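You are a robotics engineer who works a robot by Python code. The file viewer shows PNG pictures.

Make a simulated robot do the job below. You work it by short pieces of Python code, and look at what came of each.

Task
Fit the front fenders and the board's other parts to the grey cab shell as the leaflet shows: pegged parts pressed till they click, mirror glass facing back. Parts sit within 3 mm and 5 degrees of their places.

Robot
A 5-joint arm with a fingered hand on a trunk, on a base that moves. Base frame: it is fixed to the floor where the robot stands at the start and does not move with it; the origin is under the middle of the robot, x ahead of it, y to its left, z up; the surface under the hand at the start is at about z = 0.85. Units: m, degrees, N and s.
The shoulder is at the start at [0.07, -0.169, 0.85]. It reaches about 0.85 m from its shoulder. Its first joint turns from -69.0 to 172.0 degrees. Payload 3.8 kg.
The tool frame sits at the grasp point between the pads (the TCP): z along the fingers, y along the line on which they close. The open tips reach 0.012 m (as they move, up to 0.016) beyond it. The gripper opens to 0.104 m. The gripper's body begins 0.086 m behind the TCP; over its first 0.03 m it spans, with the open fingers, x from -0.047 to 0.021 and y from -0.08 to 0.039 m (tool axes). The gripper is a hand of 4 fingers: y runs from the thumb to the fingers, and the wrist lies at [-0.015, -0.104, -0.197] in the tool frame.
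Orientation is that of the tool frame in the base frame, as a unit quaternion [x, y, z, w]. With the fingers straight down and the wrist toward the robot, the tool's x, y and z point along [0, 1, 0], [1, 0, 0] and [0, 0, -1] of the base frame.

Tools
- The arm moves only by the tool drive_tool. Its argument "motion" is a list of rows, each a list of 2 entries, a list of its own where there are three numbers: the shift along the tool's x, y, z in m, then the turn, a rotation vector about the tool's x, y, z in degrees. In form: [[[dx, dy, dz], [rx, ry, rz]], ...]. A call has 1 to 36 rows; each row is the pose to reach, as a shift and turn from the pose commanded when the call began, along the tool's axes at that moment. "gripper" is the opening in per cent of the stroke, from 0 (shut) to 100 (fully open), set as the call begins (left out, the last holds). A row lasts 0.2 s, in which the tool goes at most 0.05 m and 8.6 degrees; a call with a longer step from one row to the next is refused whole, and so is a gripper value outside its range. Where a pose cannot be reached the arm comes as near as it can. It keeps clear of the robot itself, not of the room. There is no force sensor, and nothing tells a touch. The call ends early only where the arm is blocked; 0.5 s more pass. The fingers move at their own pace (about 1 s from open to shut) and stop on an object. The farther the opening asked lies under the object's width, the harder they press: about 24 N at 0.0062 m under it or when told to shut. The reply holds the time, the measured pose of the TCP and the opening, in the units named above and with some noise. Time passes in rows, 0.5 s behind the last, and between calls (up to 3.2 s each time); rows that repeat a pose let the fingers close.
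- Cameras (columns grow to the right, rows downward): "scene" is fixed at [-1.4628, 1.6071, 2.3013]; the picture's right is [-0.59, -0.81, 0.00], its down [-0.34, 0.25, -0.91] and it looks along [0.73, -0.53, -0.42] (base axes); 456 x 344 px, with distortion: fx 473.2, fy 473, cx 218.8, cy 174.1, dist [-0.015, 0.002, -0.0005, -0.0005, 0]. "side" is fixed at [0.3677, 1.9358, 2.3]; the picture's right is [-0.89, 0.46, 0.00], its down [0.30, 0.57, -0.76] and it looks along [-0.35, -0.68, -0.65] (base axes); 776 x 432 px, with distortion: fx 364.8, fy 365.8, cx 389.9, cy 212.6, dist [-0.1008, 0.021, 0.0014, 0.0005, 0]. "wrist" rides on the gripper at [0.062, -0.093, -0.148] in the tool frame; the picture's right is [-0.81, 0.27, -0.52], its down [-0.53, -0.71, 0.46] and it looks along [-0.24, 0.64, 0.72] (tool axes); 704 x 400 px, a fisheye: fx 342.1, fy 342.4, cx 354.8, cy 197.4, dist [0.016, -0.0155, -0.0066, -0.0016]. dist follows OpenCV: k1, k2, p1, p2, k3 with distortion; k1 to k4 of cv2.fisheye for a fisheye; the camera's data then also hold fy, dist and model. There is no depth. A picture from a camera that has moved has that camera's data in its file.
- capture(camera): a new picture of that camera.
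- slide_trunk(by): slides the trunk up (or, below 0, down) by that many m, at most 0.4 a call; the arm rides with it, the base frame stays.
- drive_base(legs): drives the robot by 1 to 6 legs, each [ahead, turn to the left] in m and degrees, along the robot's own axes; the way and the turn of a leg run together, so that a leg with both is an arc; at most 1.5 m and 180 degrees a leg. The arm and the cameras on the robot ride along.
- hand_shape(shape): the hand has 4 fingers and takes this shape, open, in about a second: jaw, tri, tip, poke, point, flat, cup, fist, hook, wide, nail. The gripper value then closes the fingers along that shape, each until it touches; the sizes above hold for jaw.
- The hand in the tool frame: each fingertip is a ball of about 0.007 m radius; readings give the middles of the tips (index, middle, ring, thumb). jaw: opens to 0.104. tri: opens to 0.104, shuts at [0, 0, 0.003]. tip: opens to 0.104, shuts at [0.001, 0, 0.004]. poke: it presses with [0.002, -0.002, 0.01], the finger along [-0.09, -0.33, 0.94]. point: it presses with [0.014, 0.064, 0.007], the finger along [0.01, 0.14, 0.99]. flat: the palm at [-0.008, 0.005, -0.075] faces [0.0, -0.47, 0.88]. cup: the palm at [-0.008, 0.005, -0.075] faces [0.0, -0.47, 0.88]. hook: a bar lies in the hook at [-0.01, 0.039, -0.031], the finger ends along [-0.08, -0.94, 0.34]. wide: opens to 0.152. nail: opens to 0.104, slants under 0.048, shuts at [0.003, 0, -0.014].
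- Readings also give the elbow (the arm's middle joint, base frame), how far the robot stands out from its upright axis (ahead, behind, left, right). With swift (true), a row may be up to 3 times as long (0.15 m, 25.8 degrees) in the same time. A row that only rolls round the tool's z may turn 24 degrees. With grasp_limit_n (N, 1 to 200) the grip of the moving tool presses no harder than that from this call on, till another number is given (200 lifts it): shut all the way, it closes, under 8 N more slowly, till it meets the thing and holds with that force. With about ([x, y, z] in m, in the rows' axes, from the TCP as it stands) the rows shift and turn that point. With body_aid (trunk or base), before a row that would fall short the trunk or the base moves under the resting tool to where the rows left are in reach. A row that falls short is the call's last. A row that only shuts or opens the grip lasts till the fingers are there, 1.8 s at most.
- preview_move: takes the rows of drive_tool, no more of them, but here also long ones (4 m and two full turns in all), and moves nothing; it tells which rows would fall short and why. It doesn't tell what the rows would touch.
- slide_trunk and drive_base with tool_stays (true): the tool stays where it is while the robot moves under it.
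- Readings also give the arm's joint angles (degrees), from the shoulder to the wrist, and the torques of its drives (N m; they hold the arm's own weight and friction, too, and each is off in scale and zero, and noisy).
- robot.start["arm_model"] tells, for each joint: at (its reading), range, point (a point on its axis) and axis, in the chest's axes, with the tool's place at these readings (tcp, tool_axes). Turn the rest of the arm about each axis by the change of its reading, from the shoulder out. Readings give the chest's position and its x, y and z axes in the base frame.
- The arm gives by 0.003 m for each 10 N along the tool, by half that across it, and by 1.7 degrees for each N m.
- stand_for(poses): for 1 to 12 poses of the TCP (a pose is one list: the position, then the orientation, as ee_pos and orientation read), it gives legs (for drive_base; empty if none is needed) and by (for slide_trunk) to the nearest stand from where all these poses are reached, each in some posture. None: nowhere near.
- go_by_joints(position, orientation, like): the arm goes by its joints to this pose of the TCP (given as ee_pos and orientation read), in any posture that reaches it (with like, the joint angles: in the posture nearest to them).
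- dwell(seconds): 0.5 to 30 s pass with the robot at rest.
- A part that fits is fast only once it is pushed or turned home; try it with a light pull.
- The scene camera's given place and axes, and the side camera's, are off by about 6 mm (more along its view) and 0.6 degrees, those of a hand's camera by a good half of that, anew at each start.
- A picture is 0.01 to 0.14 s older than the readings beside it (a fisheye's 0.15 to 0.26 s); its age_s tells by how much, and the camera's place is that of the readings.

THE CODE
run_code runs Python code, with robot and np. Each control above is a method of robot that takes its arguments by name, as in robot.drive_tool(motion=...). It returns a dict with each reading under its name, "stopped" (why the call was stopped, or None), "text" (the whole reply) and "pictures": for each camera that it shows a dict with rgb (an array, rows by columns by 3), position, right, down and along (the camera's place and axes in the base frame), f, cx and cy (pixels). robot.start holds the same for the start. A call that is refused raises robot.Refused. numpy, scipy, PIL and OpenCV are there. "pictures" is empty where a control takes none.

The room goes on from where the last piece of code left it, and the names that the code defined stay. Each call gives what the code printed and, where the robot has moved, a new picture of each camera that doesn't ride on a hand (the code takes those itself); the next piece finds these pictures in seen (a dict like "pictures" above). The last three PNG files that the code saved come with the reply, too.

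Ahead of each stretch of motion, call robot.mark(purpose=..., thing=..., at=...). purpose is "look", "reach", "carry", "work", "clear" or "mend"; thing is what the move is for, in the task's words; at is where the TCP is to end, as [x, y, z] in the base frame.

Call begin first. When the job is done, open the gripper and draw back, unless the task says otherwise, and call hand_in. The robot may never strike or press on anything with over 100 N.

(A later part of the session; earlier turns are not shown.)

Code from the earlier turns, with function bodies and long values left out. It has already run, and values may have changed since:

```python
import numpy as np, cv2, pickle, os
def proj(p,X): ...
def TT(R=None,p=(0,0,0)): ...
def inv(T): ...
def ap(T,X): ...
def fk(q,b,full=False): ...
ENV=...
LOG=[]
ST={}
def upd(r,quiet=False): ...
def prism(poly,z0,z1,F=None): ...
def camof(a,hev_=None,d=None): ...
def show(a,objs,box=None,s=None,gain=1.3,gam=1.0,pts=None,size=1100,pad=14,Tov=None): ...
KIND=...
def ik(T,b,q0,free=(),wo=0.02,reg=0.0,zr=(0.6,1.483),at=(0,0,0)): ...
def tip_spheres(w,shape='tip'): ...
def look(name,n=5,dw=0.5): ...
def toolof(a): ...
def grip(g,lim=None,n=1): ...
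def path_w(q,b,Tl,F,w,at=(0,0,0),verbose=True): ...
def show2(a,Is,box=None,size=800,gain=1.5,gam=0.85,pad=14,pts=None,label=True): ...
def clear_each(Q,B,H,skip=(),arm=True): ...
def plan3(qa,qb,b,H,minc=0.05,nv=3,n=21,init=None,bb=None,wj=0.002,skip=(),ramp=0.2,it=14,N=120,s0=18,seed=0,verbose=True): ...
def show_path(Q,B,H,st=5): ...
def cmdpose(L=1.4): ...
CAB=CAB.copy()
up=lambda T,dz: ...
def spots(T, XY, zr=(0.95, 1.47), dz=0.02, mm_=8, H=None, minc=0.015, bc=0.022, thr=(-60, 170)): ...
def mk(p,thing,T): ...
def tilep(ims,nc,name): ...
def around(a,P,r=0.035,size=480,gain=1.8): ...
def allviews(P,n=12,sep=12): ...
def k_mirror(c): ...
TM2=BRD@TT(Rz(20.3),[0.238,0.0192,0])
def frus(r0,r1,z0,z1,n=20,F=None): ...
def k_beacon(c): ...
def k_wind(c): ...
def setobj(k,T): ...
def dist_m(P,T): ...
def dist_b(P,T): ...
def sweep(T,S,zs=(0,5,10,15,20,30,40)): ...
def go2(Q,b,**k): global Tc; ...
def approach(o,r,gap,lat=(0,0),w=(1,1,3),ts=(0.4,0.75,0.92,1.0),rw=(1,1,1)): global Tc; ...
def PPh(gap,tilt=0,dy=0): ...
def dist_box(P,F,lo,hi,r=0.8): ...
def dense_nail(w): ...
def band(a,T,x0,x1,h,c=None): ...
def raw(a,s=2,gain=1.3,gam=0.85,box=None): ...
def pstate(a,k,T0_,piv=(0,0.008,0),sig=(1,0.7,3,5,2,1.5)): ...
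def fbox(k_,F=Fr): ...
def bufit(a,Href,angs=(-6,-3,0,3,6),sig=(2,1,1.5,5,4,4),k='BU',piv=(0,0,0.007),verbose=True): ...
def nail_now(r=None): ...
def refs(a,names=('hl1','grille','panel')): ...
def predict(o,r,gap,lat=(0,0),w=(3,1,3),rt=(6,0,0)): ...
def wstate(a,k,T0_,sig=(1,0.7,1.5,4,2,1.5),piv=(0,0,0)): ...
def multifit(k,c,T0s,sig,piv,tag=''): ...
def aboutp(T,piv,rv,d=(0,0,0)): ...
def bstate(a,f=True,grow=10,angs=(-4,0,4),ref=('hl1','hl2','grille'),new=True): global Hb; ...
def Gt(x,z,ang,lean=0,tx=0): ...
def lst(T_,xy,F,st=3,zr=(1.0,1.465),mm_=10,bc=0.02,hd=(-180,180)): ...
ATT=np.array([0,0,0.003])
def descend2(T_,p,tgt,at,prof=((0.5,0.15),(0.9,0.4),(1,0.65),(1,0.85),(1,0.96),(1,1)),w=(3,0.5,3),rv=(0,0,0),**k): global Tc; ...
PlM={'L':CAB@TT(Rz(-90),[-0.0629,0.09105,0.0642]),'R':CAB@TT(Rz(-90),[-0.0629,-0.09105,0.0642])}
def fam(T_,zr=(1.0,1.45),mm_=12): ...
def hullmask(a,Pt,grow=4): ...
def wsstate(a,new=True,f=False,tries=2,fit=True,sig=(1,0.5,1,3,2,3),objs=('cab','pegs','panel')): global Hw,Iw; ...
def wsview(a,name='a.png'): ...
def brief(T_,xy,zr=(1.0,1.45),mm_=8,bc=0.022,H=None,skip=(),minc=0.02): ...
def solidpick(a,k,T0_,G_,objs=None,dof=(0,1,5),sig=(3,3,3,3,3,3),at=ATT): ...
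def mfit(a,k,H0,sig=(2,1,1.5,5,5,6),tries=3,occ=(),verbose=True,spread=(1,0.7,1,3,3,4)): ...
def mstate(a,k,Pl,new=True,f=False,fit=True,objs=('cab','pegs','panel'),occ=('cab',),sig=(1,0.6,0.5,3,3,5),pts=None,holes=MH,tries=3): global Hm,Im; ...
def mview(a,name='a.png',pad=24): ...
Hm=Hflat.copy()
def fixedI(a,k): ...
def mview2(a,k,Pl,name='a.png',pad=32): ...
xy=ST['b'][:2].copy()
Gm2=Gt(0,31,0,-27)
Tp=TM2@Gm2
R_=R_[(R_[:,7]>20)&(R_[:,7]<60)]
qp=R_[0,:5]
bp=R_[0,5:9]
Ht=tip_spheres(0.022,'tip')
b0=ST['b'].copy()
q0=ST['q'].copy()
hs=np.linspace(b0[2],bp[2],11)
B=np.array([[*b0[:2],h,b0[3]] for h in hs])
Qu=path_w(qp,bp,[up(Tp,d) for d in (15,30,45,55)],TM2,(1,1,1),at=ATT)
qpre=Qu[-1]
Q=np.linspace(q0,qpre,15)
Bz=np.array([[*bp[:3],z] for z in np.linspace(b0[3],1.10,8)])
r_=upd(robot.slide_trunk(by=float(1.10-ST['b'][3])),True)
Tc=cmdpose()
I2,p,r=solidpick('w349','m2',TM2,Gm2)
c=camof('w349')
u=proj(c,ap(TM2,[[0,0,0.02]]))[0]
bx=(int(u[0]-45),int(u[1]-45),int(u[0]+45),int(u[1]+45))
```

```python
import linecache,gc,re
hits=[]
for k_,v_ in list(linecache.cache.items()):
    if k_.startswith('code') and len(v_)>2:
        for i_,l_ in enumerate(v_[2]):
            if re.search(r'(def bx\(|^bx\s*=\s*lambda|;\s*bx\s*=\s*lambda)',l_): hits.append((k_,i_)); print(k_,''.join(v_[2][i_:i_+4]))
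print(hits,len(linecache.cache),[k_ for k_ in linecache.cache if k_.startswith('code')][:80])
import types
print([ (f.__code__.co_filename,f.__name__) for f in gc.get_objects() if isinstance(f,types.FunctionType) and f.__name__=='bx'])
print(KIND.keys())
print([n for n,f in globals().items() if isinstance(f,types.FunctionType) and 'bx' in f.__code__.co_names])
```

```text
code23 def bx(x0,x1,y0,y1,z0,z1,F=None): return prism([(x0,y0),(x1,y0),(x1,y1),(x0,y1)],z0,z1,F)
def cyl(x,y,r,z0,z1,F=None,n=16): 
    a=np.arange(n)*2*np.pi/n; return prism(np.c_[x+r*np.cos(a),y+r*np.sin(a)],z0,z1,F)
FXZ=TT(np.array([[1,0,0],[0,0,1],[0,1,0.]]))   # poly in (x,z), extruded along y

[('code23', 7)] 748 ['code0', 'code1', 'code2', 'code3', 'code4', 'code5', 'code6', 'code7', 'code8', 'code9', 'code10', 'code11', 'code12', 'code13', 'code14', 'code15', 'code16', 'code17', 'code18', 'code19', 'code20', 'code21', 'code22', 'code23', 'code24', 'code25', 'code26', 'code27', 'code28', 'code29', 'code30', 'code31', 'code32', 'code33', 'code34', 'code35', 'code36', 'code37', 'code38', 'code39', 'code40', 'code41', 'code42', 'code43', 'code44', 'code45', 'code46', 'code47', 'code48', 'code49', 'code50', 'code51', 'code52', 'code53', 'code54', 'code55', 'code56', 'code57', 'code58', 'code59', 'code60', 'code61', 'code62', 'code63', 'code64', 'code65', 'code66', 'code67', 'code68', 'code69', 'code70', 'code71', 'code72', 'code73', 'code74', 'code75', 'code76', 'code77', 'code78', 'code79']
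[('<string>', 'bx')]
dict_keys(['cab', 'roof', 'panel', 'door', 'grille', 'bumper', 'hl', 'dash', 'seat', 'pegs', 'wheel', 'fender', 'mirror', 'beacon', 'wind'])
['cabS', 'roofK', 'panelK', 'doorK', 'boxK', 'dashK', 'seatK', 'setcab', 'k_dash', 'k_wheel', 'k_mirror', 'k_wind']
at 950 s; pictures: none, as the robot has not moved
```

```python
def bx(x0,x1,y0,y1,z0,z1,F=None): return prism([(x0,y0),(x1,y0),(x1,y1),(x0,y1)],z0,z1,F)
def src2(*names):
    for nm in names:
        f=globals()[nm]; fn=f.__code__.co_filename; best=None
        ks=sorted([k for k in linecache.cache if k.startswith('code')],key=lambda s:int(s[4:]))
        for k in ks:
            L=linecache.cache[k][2]
            for i,l in enumerate(L):
                if l.startswith('def %s('%nm) or re.match(r'%s\s*=\s*lambda'%nm,l):
                    j=i+1
                    while j<len(L) and (L[j].startswith(' ') or not L[j].strip()): j+=1
                    best=(k,''.join(L[i:j]))
        print('#',best[0] if best else None,fn); print(best[1] if best else '')
def around3(a,P,pad):
    u=proj(camof(a),np.atleast_2d(P))[0]; return (int(u[0]-pad),int(u[1]-pad),int(u[0]+pad),int(u[1]+pad))
tilep([show2('w349',[I2],box=around3('w349',ap(TM2,[[0,0,0.02]]),45),size=800,gain=2.0),raw('w348',s=1.6)],2,'a.png')
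src2('roofK','look','camfit2','inst','bundle','hfit','addobj','gfit','gshow','orth','allviews','moved')
```

```text
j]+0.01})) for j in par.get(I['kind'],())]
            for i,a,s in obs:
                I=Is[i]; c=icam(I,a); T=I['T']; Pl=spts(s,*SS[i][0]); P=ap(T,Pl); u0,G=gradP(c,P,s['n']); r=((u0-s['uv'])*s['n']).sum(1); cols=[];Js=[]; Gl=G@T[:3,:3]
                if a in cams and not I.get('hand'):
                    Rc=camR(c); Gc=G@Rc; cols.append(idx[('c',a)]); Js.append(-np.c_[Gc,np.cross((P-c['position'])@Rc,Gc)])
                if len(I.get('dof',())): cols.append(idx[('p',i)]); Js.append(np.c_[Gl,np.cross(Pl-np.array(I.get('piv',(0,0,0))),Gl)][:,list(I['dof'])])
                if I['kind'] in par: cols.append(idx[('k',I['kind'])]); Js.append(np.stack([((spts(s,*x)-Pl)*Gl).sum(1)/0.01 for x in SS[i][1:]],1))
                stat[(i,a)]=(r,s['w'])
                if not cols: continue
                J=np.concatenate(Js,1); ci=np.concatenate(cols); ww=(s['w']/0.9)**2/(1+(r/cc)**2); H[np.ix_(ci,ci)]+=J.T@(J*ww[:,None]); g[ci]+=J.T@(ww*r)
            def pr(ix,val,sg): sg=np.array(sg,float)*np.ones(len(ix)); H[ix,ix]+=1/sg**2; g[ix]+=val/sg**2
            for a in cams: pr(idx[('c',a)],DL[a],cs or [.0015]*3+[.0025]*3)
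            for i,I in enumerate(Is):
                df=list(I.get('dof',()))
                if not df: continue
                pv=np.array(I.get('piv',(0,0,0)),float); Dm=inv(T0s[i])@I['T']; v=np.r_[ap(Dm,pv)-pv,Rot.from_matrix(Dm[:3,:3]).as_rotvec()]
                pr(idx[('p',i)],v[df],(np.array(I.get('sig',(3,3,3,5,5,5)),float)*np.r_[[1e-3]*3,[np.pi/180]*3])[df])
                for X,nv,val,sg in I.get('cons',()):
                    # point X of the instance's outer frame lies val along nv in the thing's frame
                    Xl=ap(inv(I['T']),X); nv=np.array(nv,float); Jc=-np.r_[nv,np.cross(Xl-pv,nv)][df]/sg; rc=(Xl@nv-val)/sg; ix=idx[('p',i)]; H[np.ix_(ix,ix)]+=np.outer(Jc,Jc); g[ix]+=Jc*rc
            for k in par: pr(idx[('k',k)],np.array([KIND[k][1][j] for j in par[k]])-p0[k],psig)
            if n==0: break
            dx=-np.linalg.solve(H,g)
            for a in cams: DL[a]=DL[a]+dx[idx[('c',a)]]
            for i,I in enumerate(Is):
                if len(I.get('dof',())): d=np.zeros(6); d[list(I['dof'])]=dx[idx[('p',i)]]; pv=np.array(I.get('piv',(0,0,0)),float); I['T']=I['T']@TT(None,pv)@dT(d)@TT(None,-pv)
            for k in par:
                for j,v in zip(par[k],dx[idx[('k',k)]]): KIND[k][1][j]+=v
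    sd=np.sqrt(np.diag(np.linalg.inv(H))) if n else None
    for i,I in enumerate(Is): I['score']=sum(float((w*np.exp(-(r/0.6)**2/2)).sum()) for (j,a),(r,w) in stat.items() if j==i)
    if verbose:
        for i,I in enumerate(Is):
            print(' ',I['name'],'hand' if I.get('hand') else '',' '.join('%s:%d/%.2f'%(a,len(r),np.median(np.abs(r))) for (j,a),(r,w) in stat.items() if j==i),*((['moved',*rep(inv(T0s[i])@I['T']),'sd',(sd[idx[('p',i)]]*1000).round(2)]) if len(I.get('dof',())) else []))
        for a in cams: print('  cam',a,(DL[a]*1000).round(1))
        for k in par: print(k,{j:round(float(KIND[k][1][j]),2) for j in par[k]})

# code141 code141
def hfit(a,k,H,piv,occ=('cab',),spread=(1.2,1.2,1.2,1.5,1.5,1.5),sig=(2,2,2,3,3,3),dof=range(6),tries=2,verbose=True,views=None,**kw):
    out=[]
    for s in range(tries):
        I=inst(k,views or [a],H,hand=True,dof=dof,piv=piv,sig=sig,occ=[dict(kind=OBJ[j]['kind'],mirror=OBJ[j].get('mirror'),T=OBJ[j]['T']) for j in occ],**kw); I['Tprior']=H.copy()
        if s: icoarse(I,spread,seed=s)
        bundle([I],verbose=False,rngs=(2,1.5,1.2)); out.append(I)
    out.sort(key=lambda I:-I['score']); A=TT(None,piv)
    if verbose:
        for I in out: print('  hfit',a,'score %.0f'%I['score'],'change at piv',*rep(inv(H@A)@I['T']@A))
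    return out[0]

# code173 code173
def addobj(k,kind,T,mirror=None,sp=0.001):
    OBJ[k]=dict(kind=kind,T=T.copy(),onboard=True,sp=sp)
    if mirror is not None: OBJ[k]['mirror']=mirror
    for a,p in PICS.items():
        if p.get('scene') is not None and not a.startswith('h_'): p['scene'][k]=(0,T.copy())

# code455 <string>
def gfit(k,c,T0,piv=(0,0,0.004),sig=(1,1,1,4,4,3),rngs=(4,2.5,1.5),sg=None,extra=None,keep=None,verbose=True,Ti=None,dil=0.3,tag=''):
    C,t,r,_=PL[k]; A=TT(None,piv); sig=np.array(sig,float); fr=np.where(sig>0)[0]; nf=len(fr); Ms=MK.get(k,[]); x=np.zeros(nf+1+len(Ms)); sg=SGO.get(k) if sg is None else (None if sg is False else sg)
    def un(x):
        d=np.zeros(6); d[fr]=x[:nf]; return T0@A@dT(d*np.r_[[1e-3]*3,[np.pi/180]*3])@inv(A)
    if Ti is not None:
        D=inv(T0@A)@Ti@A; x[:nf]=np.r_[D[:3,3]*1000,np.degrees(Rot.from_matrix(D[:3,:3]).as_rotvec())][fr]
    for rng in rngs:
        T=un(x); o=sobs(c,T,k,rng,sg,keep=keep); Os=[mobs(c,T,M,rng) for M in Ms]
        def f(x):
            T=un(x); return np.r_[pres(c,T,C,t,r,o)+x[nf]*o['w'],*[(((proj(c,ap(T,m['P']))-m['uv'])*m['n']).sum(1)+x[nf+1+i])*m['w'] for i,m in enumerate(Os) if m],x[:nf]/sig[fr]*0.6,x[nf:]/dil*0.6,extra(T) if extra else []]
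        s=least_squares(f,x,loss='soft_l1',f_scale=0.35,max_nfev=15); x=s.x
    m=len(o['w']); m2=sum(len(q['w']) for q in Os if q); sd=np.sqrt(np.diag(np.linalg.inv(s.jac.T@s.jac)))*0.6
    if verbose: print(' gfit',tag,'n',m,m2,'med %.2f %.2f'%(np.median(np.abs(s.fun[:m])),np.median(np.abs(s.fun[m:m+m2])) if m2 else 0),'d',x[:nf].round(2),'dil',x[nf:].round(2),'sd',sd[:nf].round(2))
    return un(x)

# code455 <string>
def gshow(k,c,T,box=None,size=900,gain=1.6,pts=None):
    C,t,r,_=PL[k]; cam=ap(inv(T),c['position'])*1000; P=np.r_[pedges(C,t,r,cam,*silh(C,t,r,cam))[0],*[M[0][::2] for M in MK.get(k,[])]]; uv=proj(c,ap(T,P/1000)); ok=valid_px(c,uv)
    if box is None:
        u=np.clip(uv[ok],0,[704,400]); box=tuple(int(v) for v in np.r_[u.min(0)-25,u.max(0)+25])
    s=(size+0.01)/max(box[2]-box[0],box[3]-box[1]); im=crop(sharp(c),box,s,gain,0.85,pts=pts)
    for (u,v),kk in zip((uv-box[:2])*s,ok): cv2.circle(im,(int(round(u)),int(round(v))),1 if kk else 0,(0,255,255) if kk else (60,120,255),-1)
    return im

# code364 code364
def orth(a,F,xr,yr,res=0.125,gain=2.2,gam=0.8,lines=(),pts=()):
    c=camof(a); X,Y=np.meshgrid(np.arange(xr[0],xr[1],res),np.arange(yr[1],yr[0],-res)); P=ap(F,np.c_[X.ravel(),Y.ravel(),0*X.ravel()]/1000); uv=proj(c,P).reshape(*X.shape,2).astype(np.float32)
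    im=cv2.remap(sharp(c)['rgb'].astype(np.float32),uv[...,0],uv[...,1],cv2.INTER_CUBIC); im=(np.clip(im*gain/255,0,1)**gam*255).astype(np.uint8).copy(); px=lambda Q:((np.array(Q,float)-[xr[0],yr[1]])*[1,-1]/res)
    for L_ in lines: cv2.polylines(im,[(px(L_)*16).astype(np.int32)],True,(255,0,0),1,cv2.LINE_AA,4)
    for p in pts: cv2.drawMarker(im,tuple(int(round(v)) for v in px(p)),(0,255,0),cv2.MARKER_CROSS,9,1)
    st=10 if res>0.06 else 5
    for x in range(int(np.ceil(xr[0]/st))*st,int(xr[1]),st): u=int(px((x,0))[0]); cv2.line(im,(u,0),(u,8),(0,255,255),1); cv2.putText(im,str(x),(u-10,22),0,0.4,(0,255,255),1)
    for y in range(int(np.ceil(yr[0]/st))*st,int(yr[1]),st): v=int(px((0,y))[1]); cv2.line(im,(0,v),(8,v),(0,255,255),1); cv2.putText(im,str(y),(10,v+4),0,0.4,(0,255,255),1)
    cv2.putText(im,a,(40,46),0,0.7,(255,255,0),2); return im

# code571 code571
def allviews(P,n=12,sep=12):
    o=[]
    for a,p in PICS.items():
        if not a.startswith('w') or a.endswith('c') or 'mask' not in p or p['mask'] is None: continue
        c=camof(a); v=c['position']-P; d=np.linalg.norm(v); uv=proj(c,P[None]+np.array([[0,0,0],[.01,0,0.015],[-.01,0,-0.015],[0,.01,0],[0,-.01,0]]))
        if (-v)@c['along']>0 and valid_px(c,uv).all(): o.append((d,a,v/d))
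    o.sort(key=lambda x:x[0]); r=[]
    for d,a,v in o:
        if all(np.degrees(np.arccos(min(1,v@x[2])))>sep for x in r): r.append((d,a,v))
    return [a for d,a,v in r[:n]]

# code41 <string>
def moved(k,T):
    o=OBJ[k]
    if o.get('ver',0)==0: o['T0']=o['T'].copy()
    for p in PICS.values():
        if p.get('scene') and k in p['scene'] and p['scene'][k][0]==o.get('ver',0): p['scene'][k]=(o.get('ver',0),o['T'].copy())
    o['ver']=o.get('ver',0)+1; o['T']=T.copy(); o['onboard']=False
at 950 s; pictures: none, as the robot has not moved
```

```python
src2('tilep','raw')
im=show2('w349',[I2],box=around3('w349',ap(TM2,[[0,0,0.02]]),45),size=800,gain=2.0); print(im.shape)
tilep([im],1,'a.png'); tilep([raw('w348',s=2)],1,'b.png')
```

```text
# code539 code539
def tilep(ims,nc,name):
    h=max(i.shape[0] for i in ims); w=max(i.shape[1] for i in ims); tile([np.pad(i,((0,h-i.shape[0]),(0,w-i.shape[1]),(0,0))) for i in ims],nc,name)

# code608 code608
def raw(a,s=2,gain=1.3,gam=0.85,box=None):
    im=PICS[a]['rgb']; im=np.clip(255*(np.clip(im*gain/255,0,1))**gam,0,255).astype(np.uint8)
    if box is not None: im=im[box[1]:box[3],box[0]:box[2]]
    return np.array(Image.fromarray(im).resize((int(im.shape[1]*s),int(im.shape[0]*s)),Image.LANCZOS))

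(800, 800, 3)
at 950 s; pictures: a.png, b.png
```

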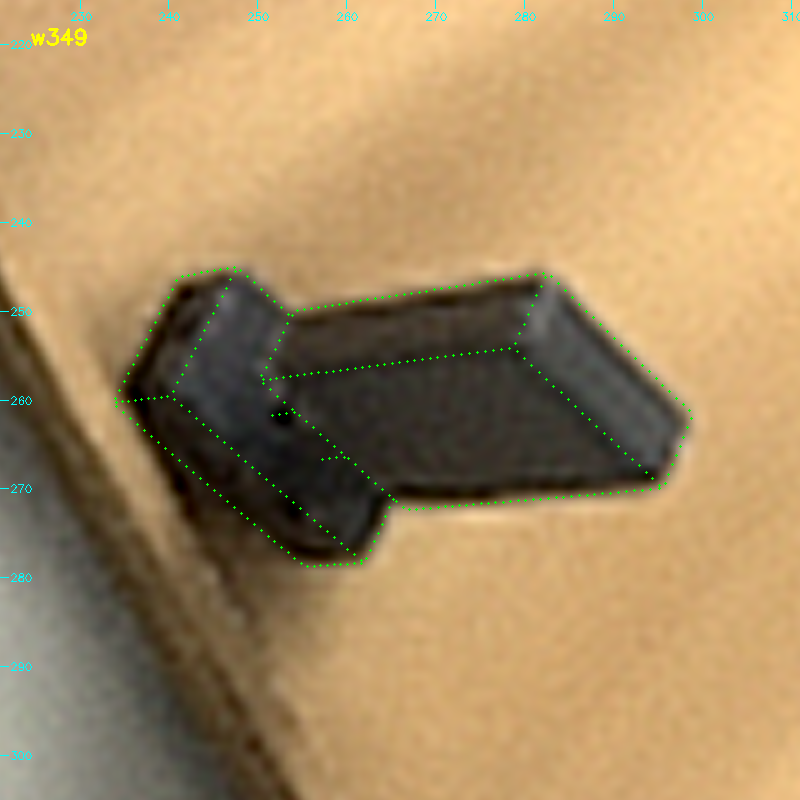

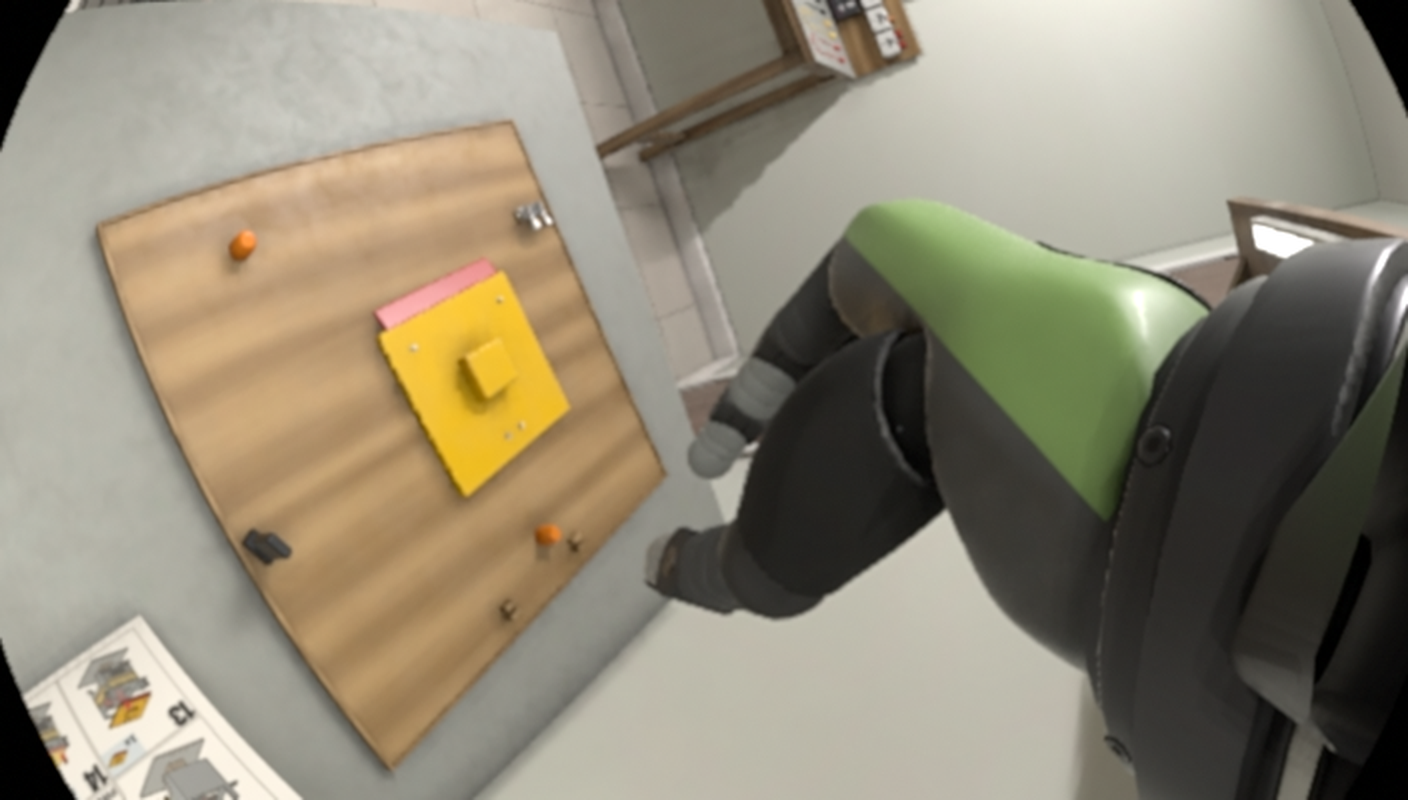

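```python
mk('reach','left mirror',I2['T']@Gm2)
descend2(I2['T'],p,(0,0,31.5),ATT,w=(1.5,0.7,1.5),rv=-r)
look('w350'); base_=LOG[-2:]
I2,p,r=solidpick('w350','m2',I2['T'],Gm2)
tilep([show2('w350',[I2],box=around3('w350',ap(TM2,[[0,0,0.02]]),55),size=900,gain=2.0)],1,'a.png')
```

```text
end q [-46.1 108.5  44.8  81.3  29. ] mm 0.00 deg [-0.11 -0.21 -0.07]
nudge t 952.3 None w 0.0218 tq [ 8.65 12.79 -1.25  0.58  0.1 ] []
w350 score 119 moved [0.85 1.63 0.  ] [0.  0.  0.1] | tcp [-0.8 -0.8 32.3] deg [-0.24 -0.21 -0.43] tips [[0.1, 17.3, 32.2], [-1.0, -19.6, 32.4]]
at 953 s; pictures: scene, side, a.png
```

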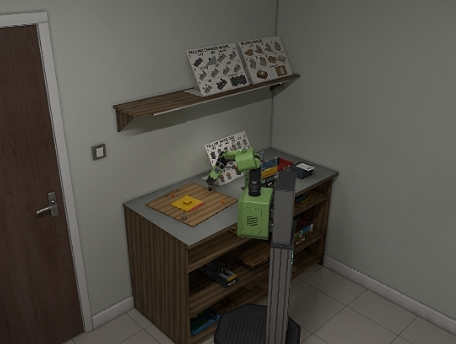

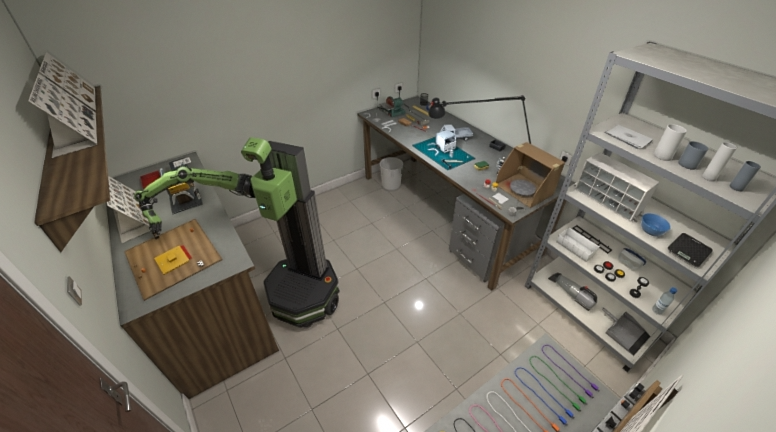

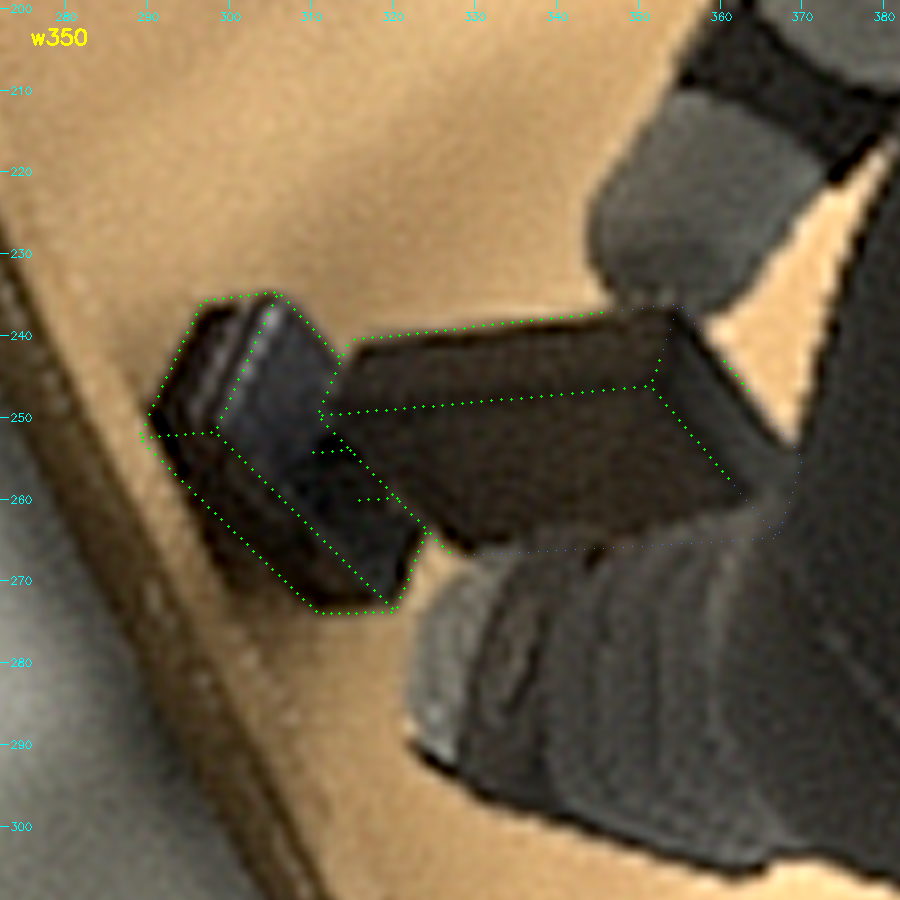

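```python
grip(0,16)
look('w351'); print(ST['r']['fingertips'],ST['r']['gripper_width'])
Hm1=Hm.copy(); Gm=Gm2.copy()
Hm0=inv(toolof('w350'))@I2['T']
Im=mfit('w351','m2',Hm0); Hm=Im['T']; print('before',(ap(inv(Hm0),ATT)*1000).round(1),(Hm0[:3,3]*1000).round(2))
tilep([show2('w351',[Im],box=around3('w351',ap(TM2,[[0,0,0.02]]),55),size=900,gain=2.0)],1,'a.png')
```

```text
grip t 954.3 w 0.0048 tips [0.0013, 0.0104, 0.0037] [-0.0003, -0.0075, 0.0027] None
[[0.0013, 0.0104, 0.0037], [-0.0081, -0.0025, -0.0556], [-0.0249, -0.0061, -0.0644], [-0.0003, -0.0075, 0.0027]] 0.0048
  hfit w351 score 104 change at piv [-0.61  0.98  0.3 ] [-0.99 -2.07  2.27]
  hfit w351 score 104 change at piv [-0.73  0.97  0.35] [-1.02 -2.24  2.5 ]
  hfit w351 score 103 change at piv [-0.67  1.    0.29] [-0.99 -2.26  2.42]
   tcp in part [-0.2 -1.8 31.9] [ 0.73  1.86 -2.7 ] base in tool [13.44  1.44 31.98]
before [-0.8 -0.8 32.3] [14.08  0.99 32.02]
at 955 s; pictures: scene, side, a.png
```

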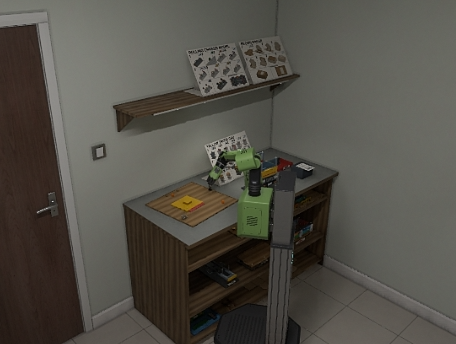

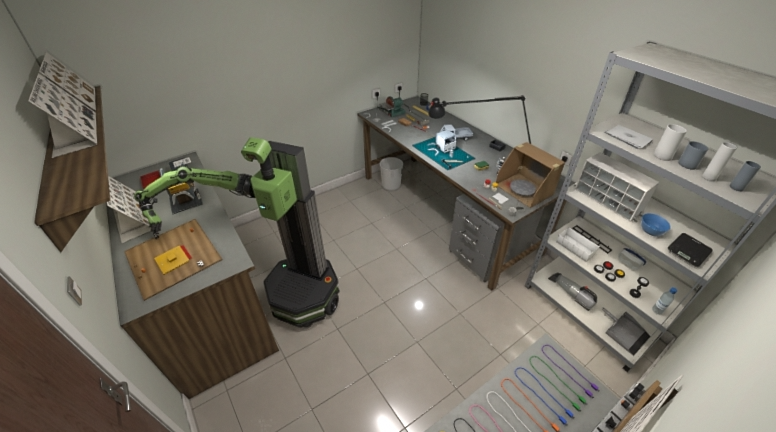

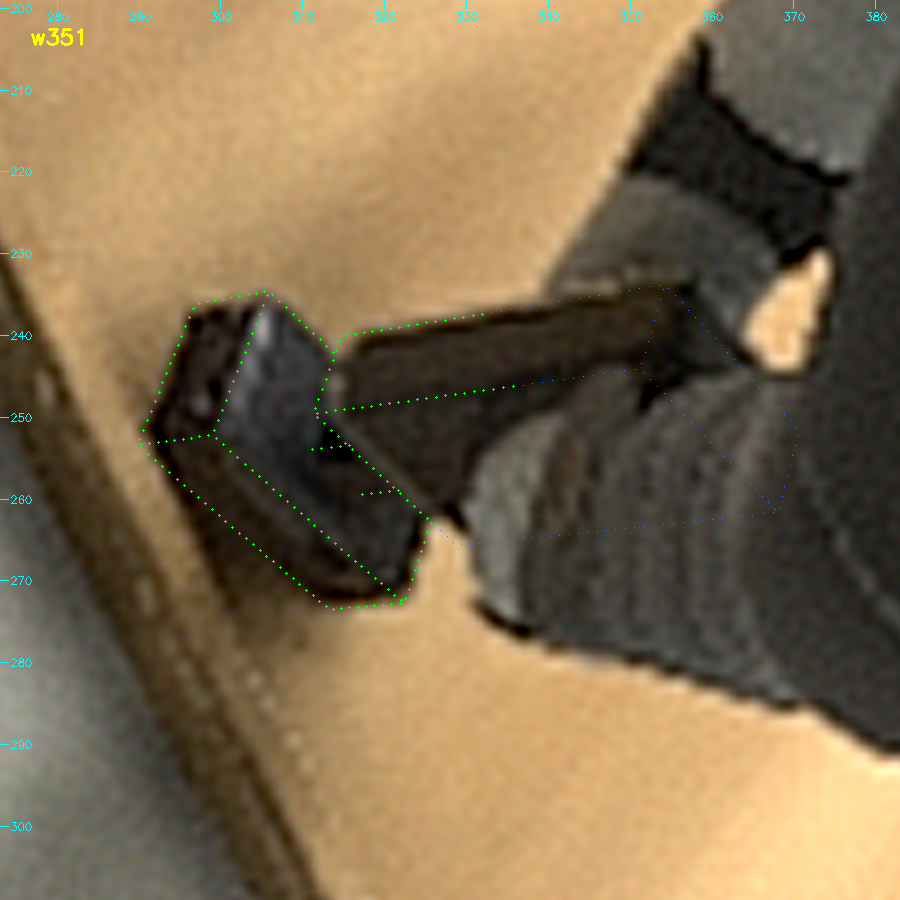

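```python
ENV.pop('p_m2',None)
Tst=up(PlM['L'],4)@inv(Hm)
R2=lst(Tst,ST['b'][:2],CAB,st=1,zr=(1.34,1.44),mm_=4,hd=(-40,30))
Hs2=np.r_[tip_spheres(0.006,'tip'),np.c_[ap(Hm,[[0,0,0.005],[0.006,0,0.005],[-0.006,0,0.005],[0,0,0.02]]),[0.009]*4]]
qa=ik(Tc,ST['bb'],ST['q'],at=ATT)[0]
Bz=np.array([[*ST['bb'][:3],z] for z in np.linspace(1.1,1.40,8)]); show_path(np.tile(qa,(8,1)),Bz,Hs2,7)
```

```text
[ 11.  15. 114. -84. -16.] [-8.98  1.44] m [30.] cons [ 0.78 -0.18  0.61] sing [0.064]
    [ 14.  14. 116. -87. -18.] [-9.77  1.42] m [28.] cons [ 0.77 -0.21  0.61] sing [0.065]
    [ 16.  13. 117. -91. -19.] [-10.43   1.4 ] m [24.] cons [ 0.75 -0.24  0.61] sing [0.065]
    [ 19.  12. 119. -95. -20.] [-10.98   1.38] m [20.] cons [ 0.74 -0.26  0.62] sing [0.066]
    [ 21.  12. 120. -98. -21.] [-11.41   1.36] m [17.] cons [ 0.74 -0.28  0.62] sing [0.067]
    [  24.   11.  121. -102.  -22.] [-11.76   1.34] m [13.] cons [ 0.73 -0.29  0.62] sing [0.068]
[[-46.    108.     45.     81.     29.      0.907   0.022   0.891  -0.004]
 [-46.    108.     45.     81.     29.      0.907   0.022   1.191   0.047]]
len 0.30 {'bench': 0.0022, 'shelf': 0.042, 'board': -0.0044, 'c_rear': 0.057, 'c_rpL': 0.0566} self 0.181 margin 20
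at 955 s; pictures: none, as the robot has not moved
```

```python
mk('carry','left mirror',PlM['L']@inv(Hm))
r_=upd(robot.slide_trunk(by=round(1.39-ST['b'][3],4)))
Tc=cmdpose(); ST['bb']=ST['b'].copy()
look('w352'); print(ST['r']['fingertips'],ST['r']['gripper_width'])
Im=mfit('w352','m2',Hm,sig=(1.5,0.7,0.7,4,3,5)); Hm=Im['T']
tilep([show2('w352',[Im],box=around3('w352',ap(toolof('w352')@Hm,[[0,0,0.02]]),55),size=900,gain=2.0)],1,'a.png')
Tst=up(PlM['L'],4)@inv(Hm)
R2=lst(Tst,ST['b'][:2],CAB,st=1,zr=(1.37,1.41),mm_=4,hd=(-40,30))
```

```text
t 958.6 stop None tcp [0.9072, 0.0211, 1.1801] q [-46.1 108.5  45.   80.6  29.2] b [ 0.179   0.1747 42.7347  1.3901] w 0.0048 tq [ 8.62 12.48 -2.06  0.54  0.09]
[[0.0013, 0.0104, 0.0037], [-0.0078, -0.0027, -0.0586], [-0.0246, -0.0037, -0.0661], [-0.0003, -0.0075, 0.0027]] 0.0048
  hfit w352 score 134 change at piv [-0.47  0.26 -0.09] [-0.05  0.54 -1.01]
  hfit w352 score 134 change at piv [-0.47  0.25 -0.13] [-0.01  0.48 -1.19]
  hfit w352 score 133 change at piv [-0.46  0.27 -0.13] [-0.03  0.48 -1.24]
   tcp in part [ 0.3 -2.1 32. ] [ 0.78  1.32 -1.68] base in tool [14.19  1.64 31.73]
    [ 15.  13. 117. -89. -20.] [-10.45   1.41] m [26.] cons [ 0.75 -0.23  0.62] sing [0.065]
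    [ 17.  12. 118. -92. -21.] [-11.04   1.39] m [23.] cons [ 0.74 -0.25  0.62] sing [0.066]
    [ 20.  12. 119. -96. -22.] [-11.52   1.37] m [19.] cons [ 0.73 -0.27  0.62] sing [0.067]
at 959 s; pictures: scene, side, a.png
```

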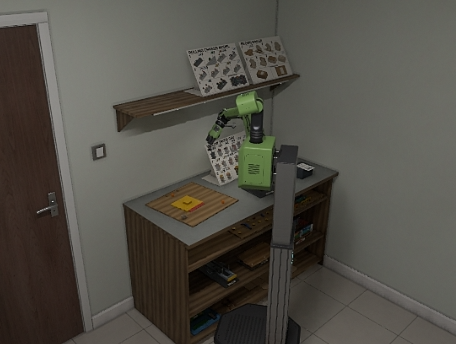

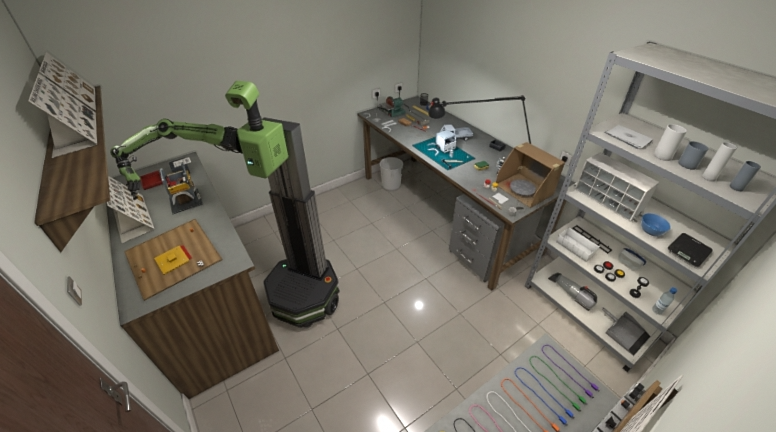

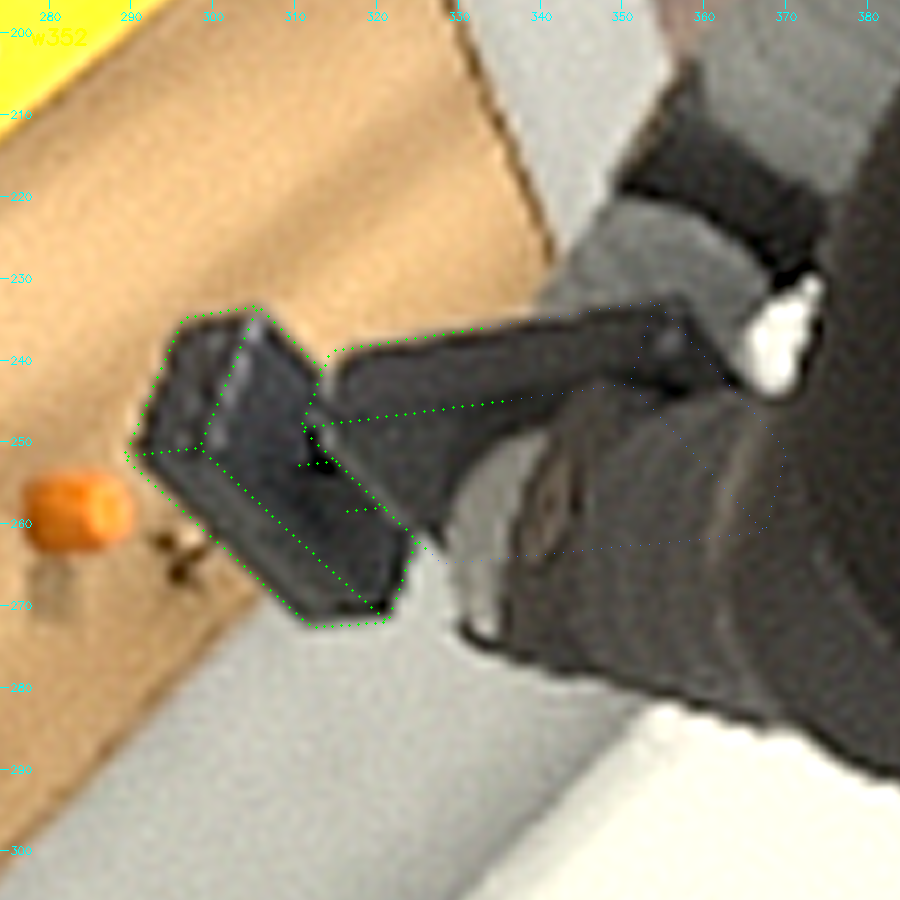

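```python
j=np.argmin(abs(R2[:,8]-1.39)); qpl=R2[j,:5]; bpl=R2[j,5:9].copy(); bpl[3]=ST['bb'][3]
qpre=path_w(qpl,bpl,[up(Tst,d) for d in (15,30,45,56)],CAB,(1,1,1),at=ATT)[-1]
qa=ik(Tc,ST['bb'],ST['q'],at=ATT)[0]
res=plan3(qa,qpre,ST['bb'],Hs2,minc=0.05); show_path(res,np.tile(ST['bb'],(len(res),1)),Hs2,st=5)
B=np.array([[*ST['bb'][:2],h,ST['bb'][3]] for h in np.linspace(ST['bb'][2],bpl[2],11)]); show_path(np.tile(qpre,(11,1)),B,Hs2,2)
```

```text
end q [  24.5   12.4  121.5 -102.9  -22.7] mm 0.00 deg [-0.54  0.16 -0.45]
plan cost 0.89 len 0.40 (direct 0.36) minclear 0.057 mid 0.131 margin 12 self 0.057
[[ -46.     109.      45.      81.      29.       0.907    0.022    1.181    0.057]
 [ -36.     101.      61.      64.      24.       0.906    0.081    1.161    0.108]
 [ -29.      92.      76.      44.      16.       0.904    0.136    1.139    0.167]
 [ -22.      80.      90.      21.       7.       0.897    0.185    1.124    0.179]
 [ -15.      66.     103.      -3.       0.       0.883    0.226    1.119    0.147]
 [  -8.      51.     114.     -28.      -5.       0.86     0.258    1.122    0.133]
 [   1.      36.     121.     -52.      -9.       0.831    0.287    1.126    0.165]
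 [  12.      23.     124.     -77.     -13.       0.795    0.318    1.129    0.185]
 [  25.      12.     122.    -103.     -23.       0.754    0.347    1.134    0.196]]
len 0.40 {'shelf': 0.052} self 0.057 margin 12
[[  25.      12.     122.    -103.     -23.       0.754    0.347    1.134    0.196]
 [  25.      12.     122.    -103.     -23.       0.776    0.237    1.134    0.196]
 [  25.      12.     122.    -103.     -23.       0.777    0.124    1.134    0.196]
 [  25.      12.     122.    -103.     -23.       0.757    0.014    1.134    0.195]
 [  25.      12.     122.    -103.     -23.       0.717   -0.091    1.134    0.103]
 [  25.      12.     122.    -103.     -23.       0.658   -0.187    1.134    0.007]]
len 0.56 {'c_fpL': 0.0073, 'c_brkL': 0.0522, 'a_ws': 0.0184} self 0.057 margin 12
at 959 s; pictures: none, as the robot has not moved
```

```python
cabd=lambda T,d:TT(None,CAB[:3,:3]@np.array(d,float)/1000)@T
qpre=path_w(qpl,bpl,[cabd(Tst,(0,y,z)) for y,z in ((0,15),(10,30),(25,42),(38,46))],CAB,(1,1,1),at=ATT)[-1]
res=plan3(qa,qpre,ST['bb'],Hs2,minc=0.05); show_path(res,np.tile(ST['bb'],(len(res),1)),Hs2,st=20)
B=np.array([[*ST['bb'][:2],h,ST['bb'][3]] for h in np.linspace(ST['bb'][2],bpl[2]-1.7,21)]); show_path(np.tile(qpre,(21,1)),B,Hs2,10)
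ce=clear_each(np.tile(qpre,(21,1)),B,Hs2)[0]; print(ce.min())
if ce.min()>0.008:
    go2(res,ST['bb'])
    look('w353')
    r_=upd(robot.drive_base(legs=[[0,round(float(bpl[2]-ST['b'][2]),2)]]))
    Tc=cmdpose(); ST['bb']=ST['b'].copy()
    o,r=mstate('w354','m2',PlM['L'],sig=(1,0.5,0.5,3,2,4))
    tilep([show2('w354',[Im],box=around3('w354',ap(toolof('w354')@Hm,[[0,0,0.02]]),55),size=800,gain=2.0),show('w354',['cab','pegs','panel'],size=1100,pad=30)],2,'a.png')
```

```text
end q [  22.3    7.7  124.2 -103.2  -23.5] mm 0.00 deg [ 2.89 -0.82  2.38]
plan cost 0.93 len 0.43 (direct 0.40) minclear 0.057 mid 0.132 margin 12 self 0.044
[[ -46.     109.      45.      81.      29.       0.907    0.022    1.181    0.057]
 [ -16.      65.     104.      -2.       5.       0.868    0.237    1.117    0.145]
 [  22.       8.     124.    -103.     -24.       0.722    0.367    1.124    0.185]]
len 0.43 {'shelf': 0.052} self 0.044 margin 12
[[  22.       8.     124.    -103.     -24.       0.722    0.367    1.124    0.185]
 [  22.       8.     124.    -103.     -24.       0.749    0.092    1.124    0.188]
 [  22.       8.     124.    -103.     -24.       0.645   -0.163    1.124    0.027]]
len 0.56 {'c_fpL': 0.027, 'c_brkL': 0.0426, 'a_ws': 0.0387} self 0.044 margin 12
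0.026995085666710245
rows 17 t 963.0 None q [  22.5    7.9  124.1 -103.1  -23.7] w 0.0053 tq [11.48  1.65  6.69  1.05  0.1 ] err [-1.51 -0.03  0.54] []
t 966.4 stop None tcp [0.6521, -0.1543, 1.1255] q [  22.4    7.9  124.  -103.   -23.2] b [  0.1787   0.1751 -11.6662   1.3901] w 0.0059 tq [12.03  2.3   6.14  0.92  0.12]
cam w354 coarse 0.71 [-1.   1.3  0.9 -0.2 -1.4 -0.9] [599, 289, 335]
  hfit w354 score 119 change at piv [ 1.15 -0.31 -0.13] [-1.46 -0.3   0.96]
  hfit w354 score 118 change at piv [ 1.16 -0.29 -0.13] [-1.48 -0.26  1.03]
  hfit w354 score 110 change at piv [ 0.2   0.14 -0.07] [-2.41 -1.93  0.03]
   tcp in part [-0.9 -1.8 32.1] [ 2.25  1.64 -2.63] base in tool [13.01  0.55 32.42]
w354 holes (cab axes) [[-3.91, 31.88, 50.48], [-3.38, 31.9, 49.97]] deg [2.48 0.41 2.57] cmd-cam [-1.1  0.3  0.6] w 0.0059 F
at 967 s; pictures: scene, side
```

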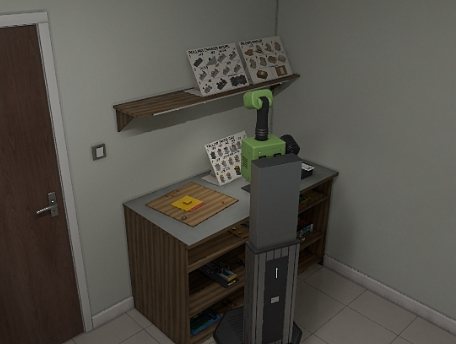

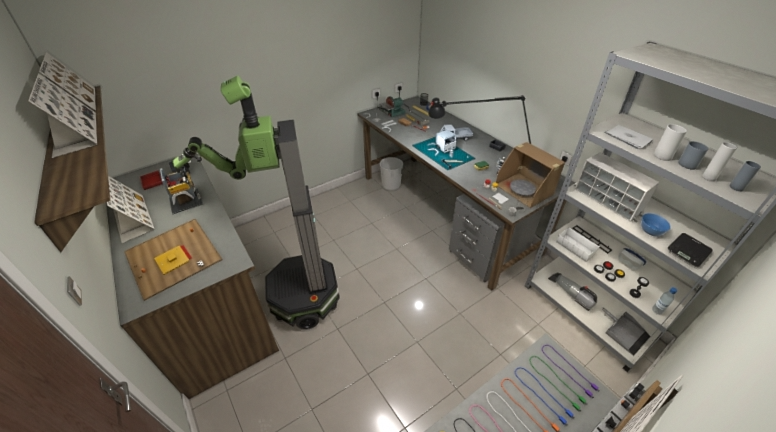

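```python
print(ST['r']['fingertips'],ST['r']['gripper_width'])
Hm354=Hm.copy()
I353=mfit('w353','m2',Hm,sig=(1,0.5,0.5,3,2,4))
tilep([show2('w353',[I353],box=around3('w353',ap(toolof('w353')@Hm,[[0,0,0.02]]),55),size=900,gain=2.0),show2('w354',[Im],box=around3('w354',ap(toolof('w354')@Hm,[[0,0,0.02]]),55),size=900,gain=2.0)],2,'a.png')
tilep([show('w354',['cab','pegs','panel'],size=1400,pad=30)],1,'b.png')
```

```text
[[0.0008, 0.0082, 0.0032], [-0.0078, -0.0027, -0.0586], [-0.0246, -0.0037, -0.0661], [-0.0002, -0.0085, 0.0024]] 0.0059
  hfit w353 score 136 change at piv [-0.81  0.34 -0.11] [ 0.86  0.72 -2.86]
  hfit w353 score 136 change at piv [-0.78  0.32 -0.11] [ 0.91  0.79 -2.81]
  hfit w353 score 135 change at piv [-0.8   0.29 -0.13] [ 0.94  0.74 -3.03]
   tcp in part [ 0.  -2.1 32.3] [1.37 0.95 0.23] base in tool [14.19  1.32 32.01]
at 967 s; pictures: a.png, b.png
```

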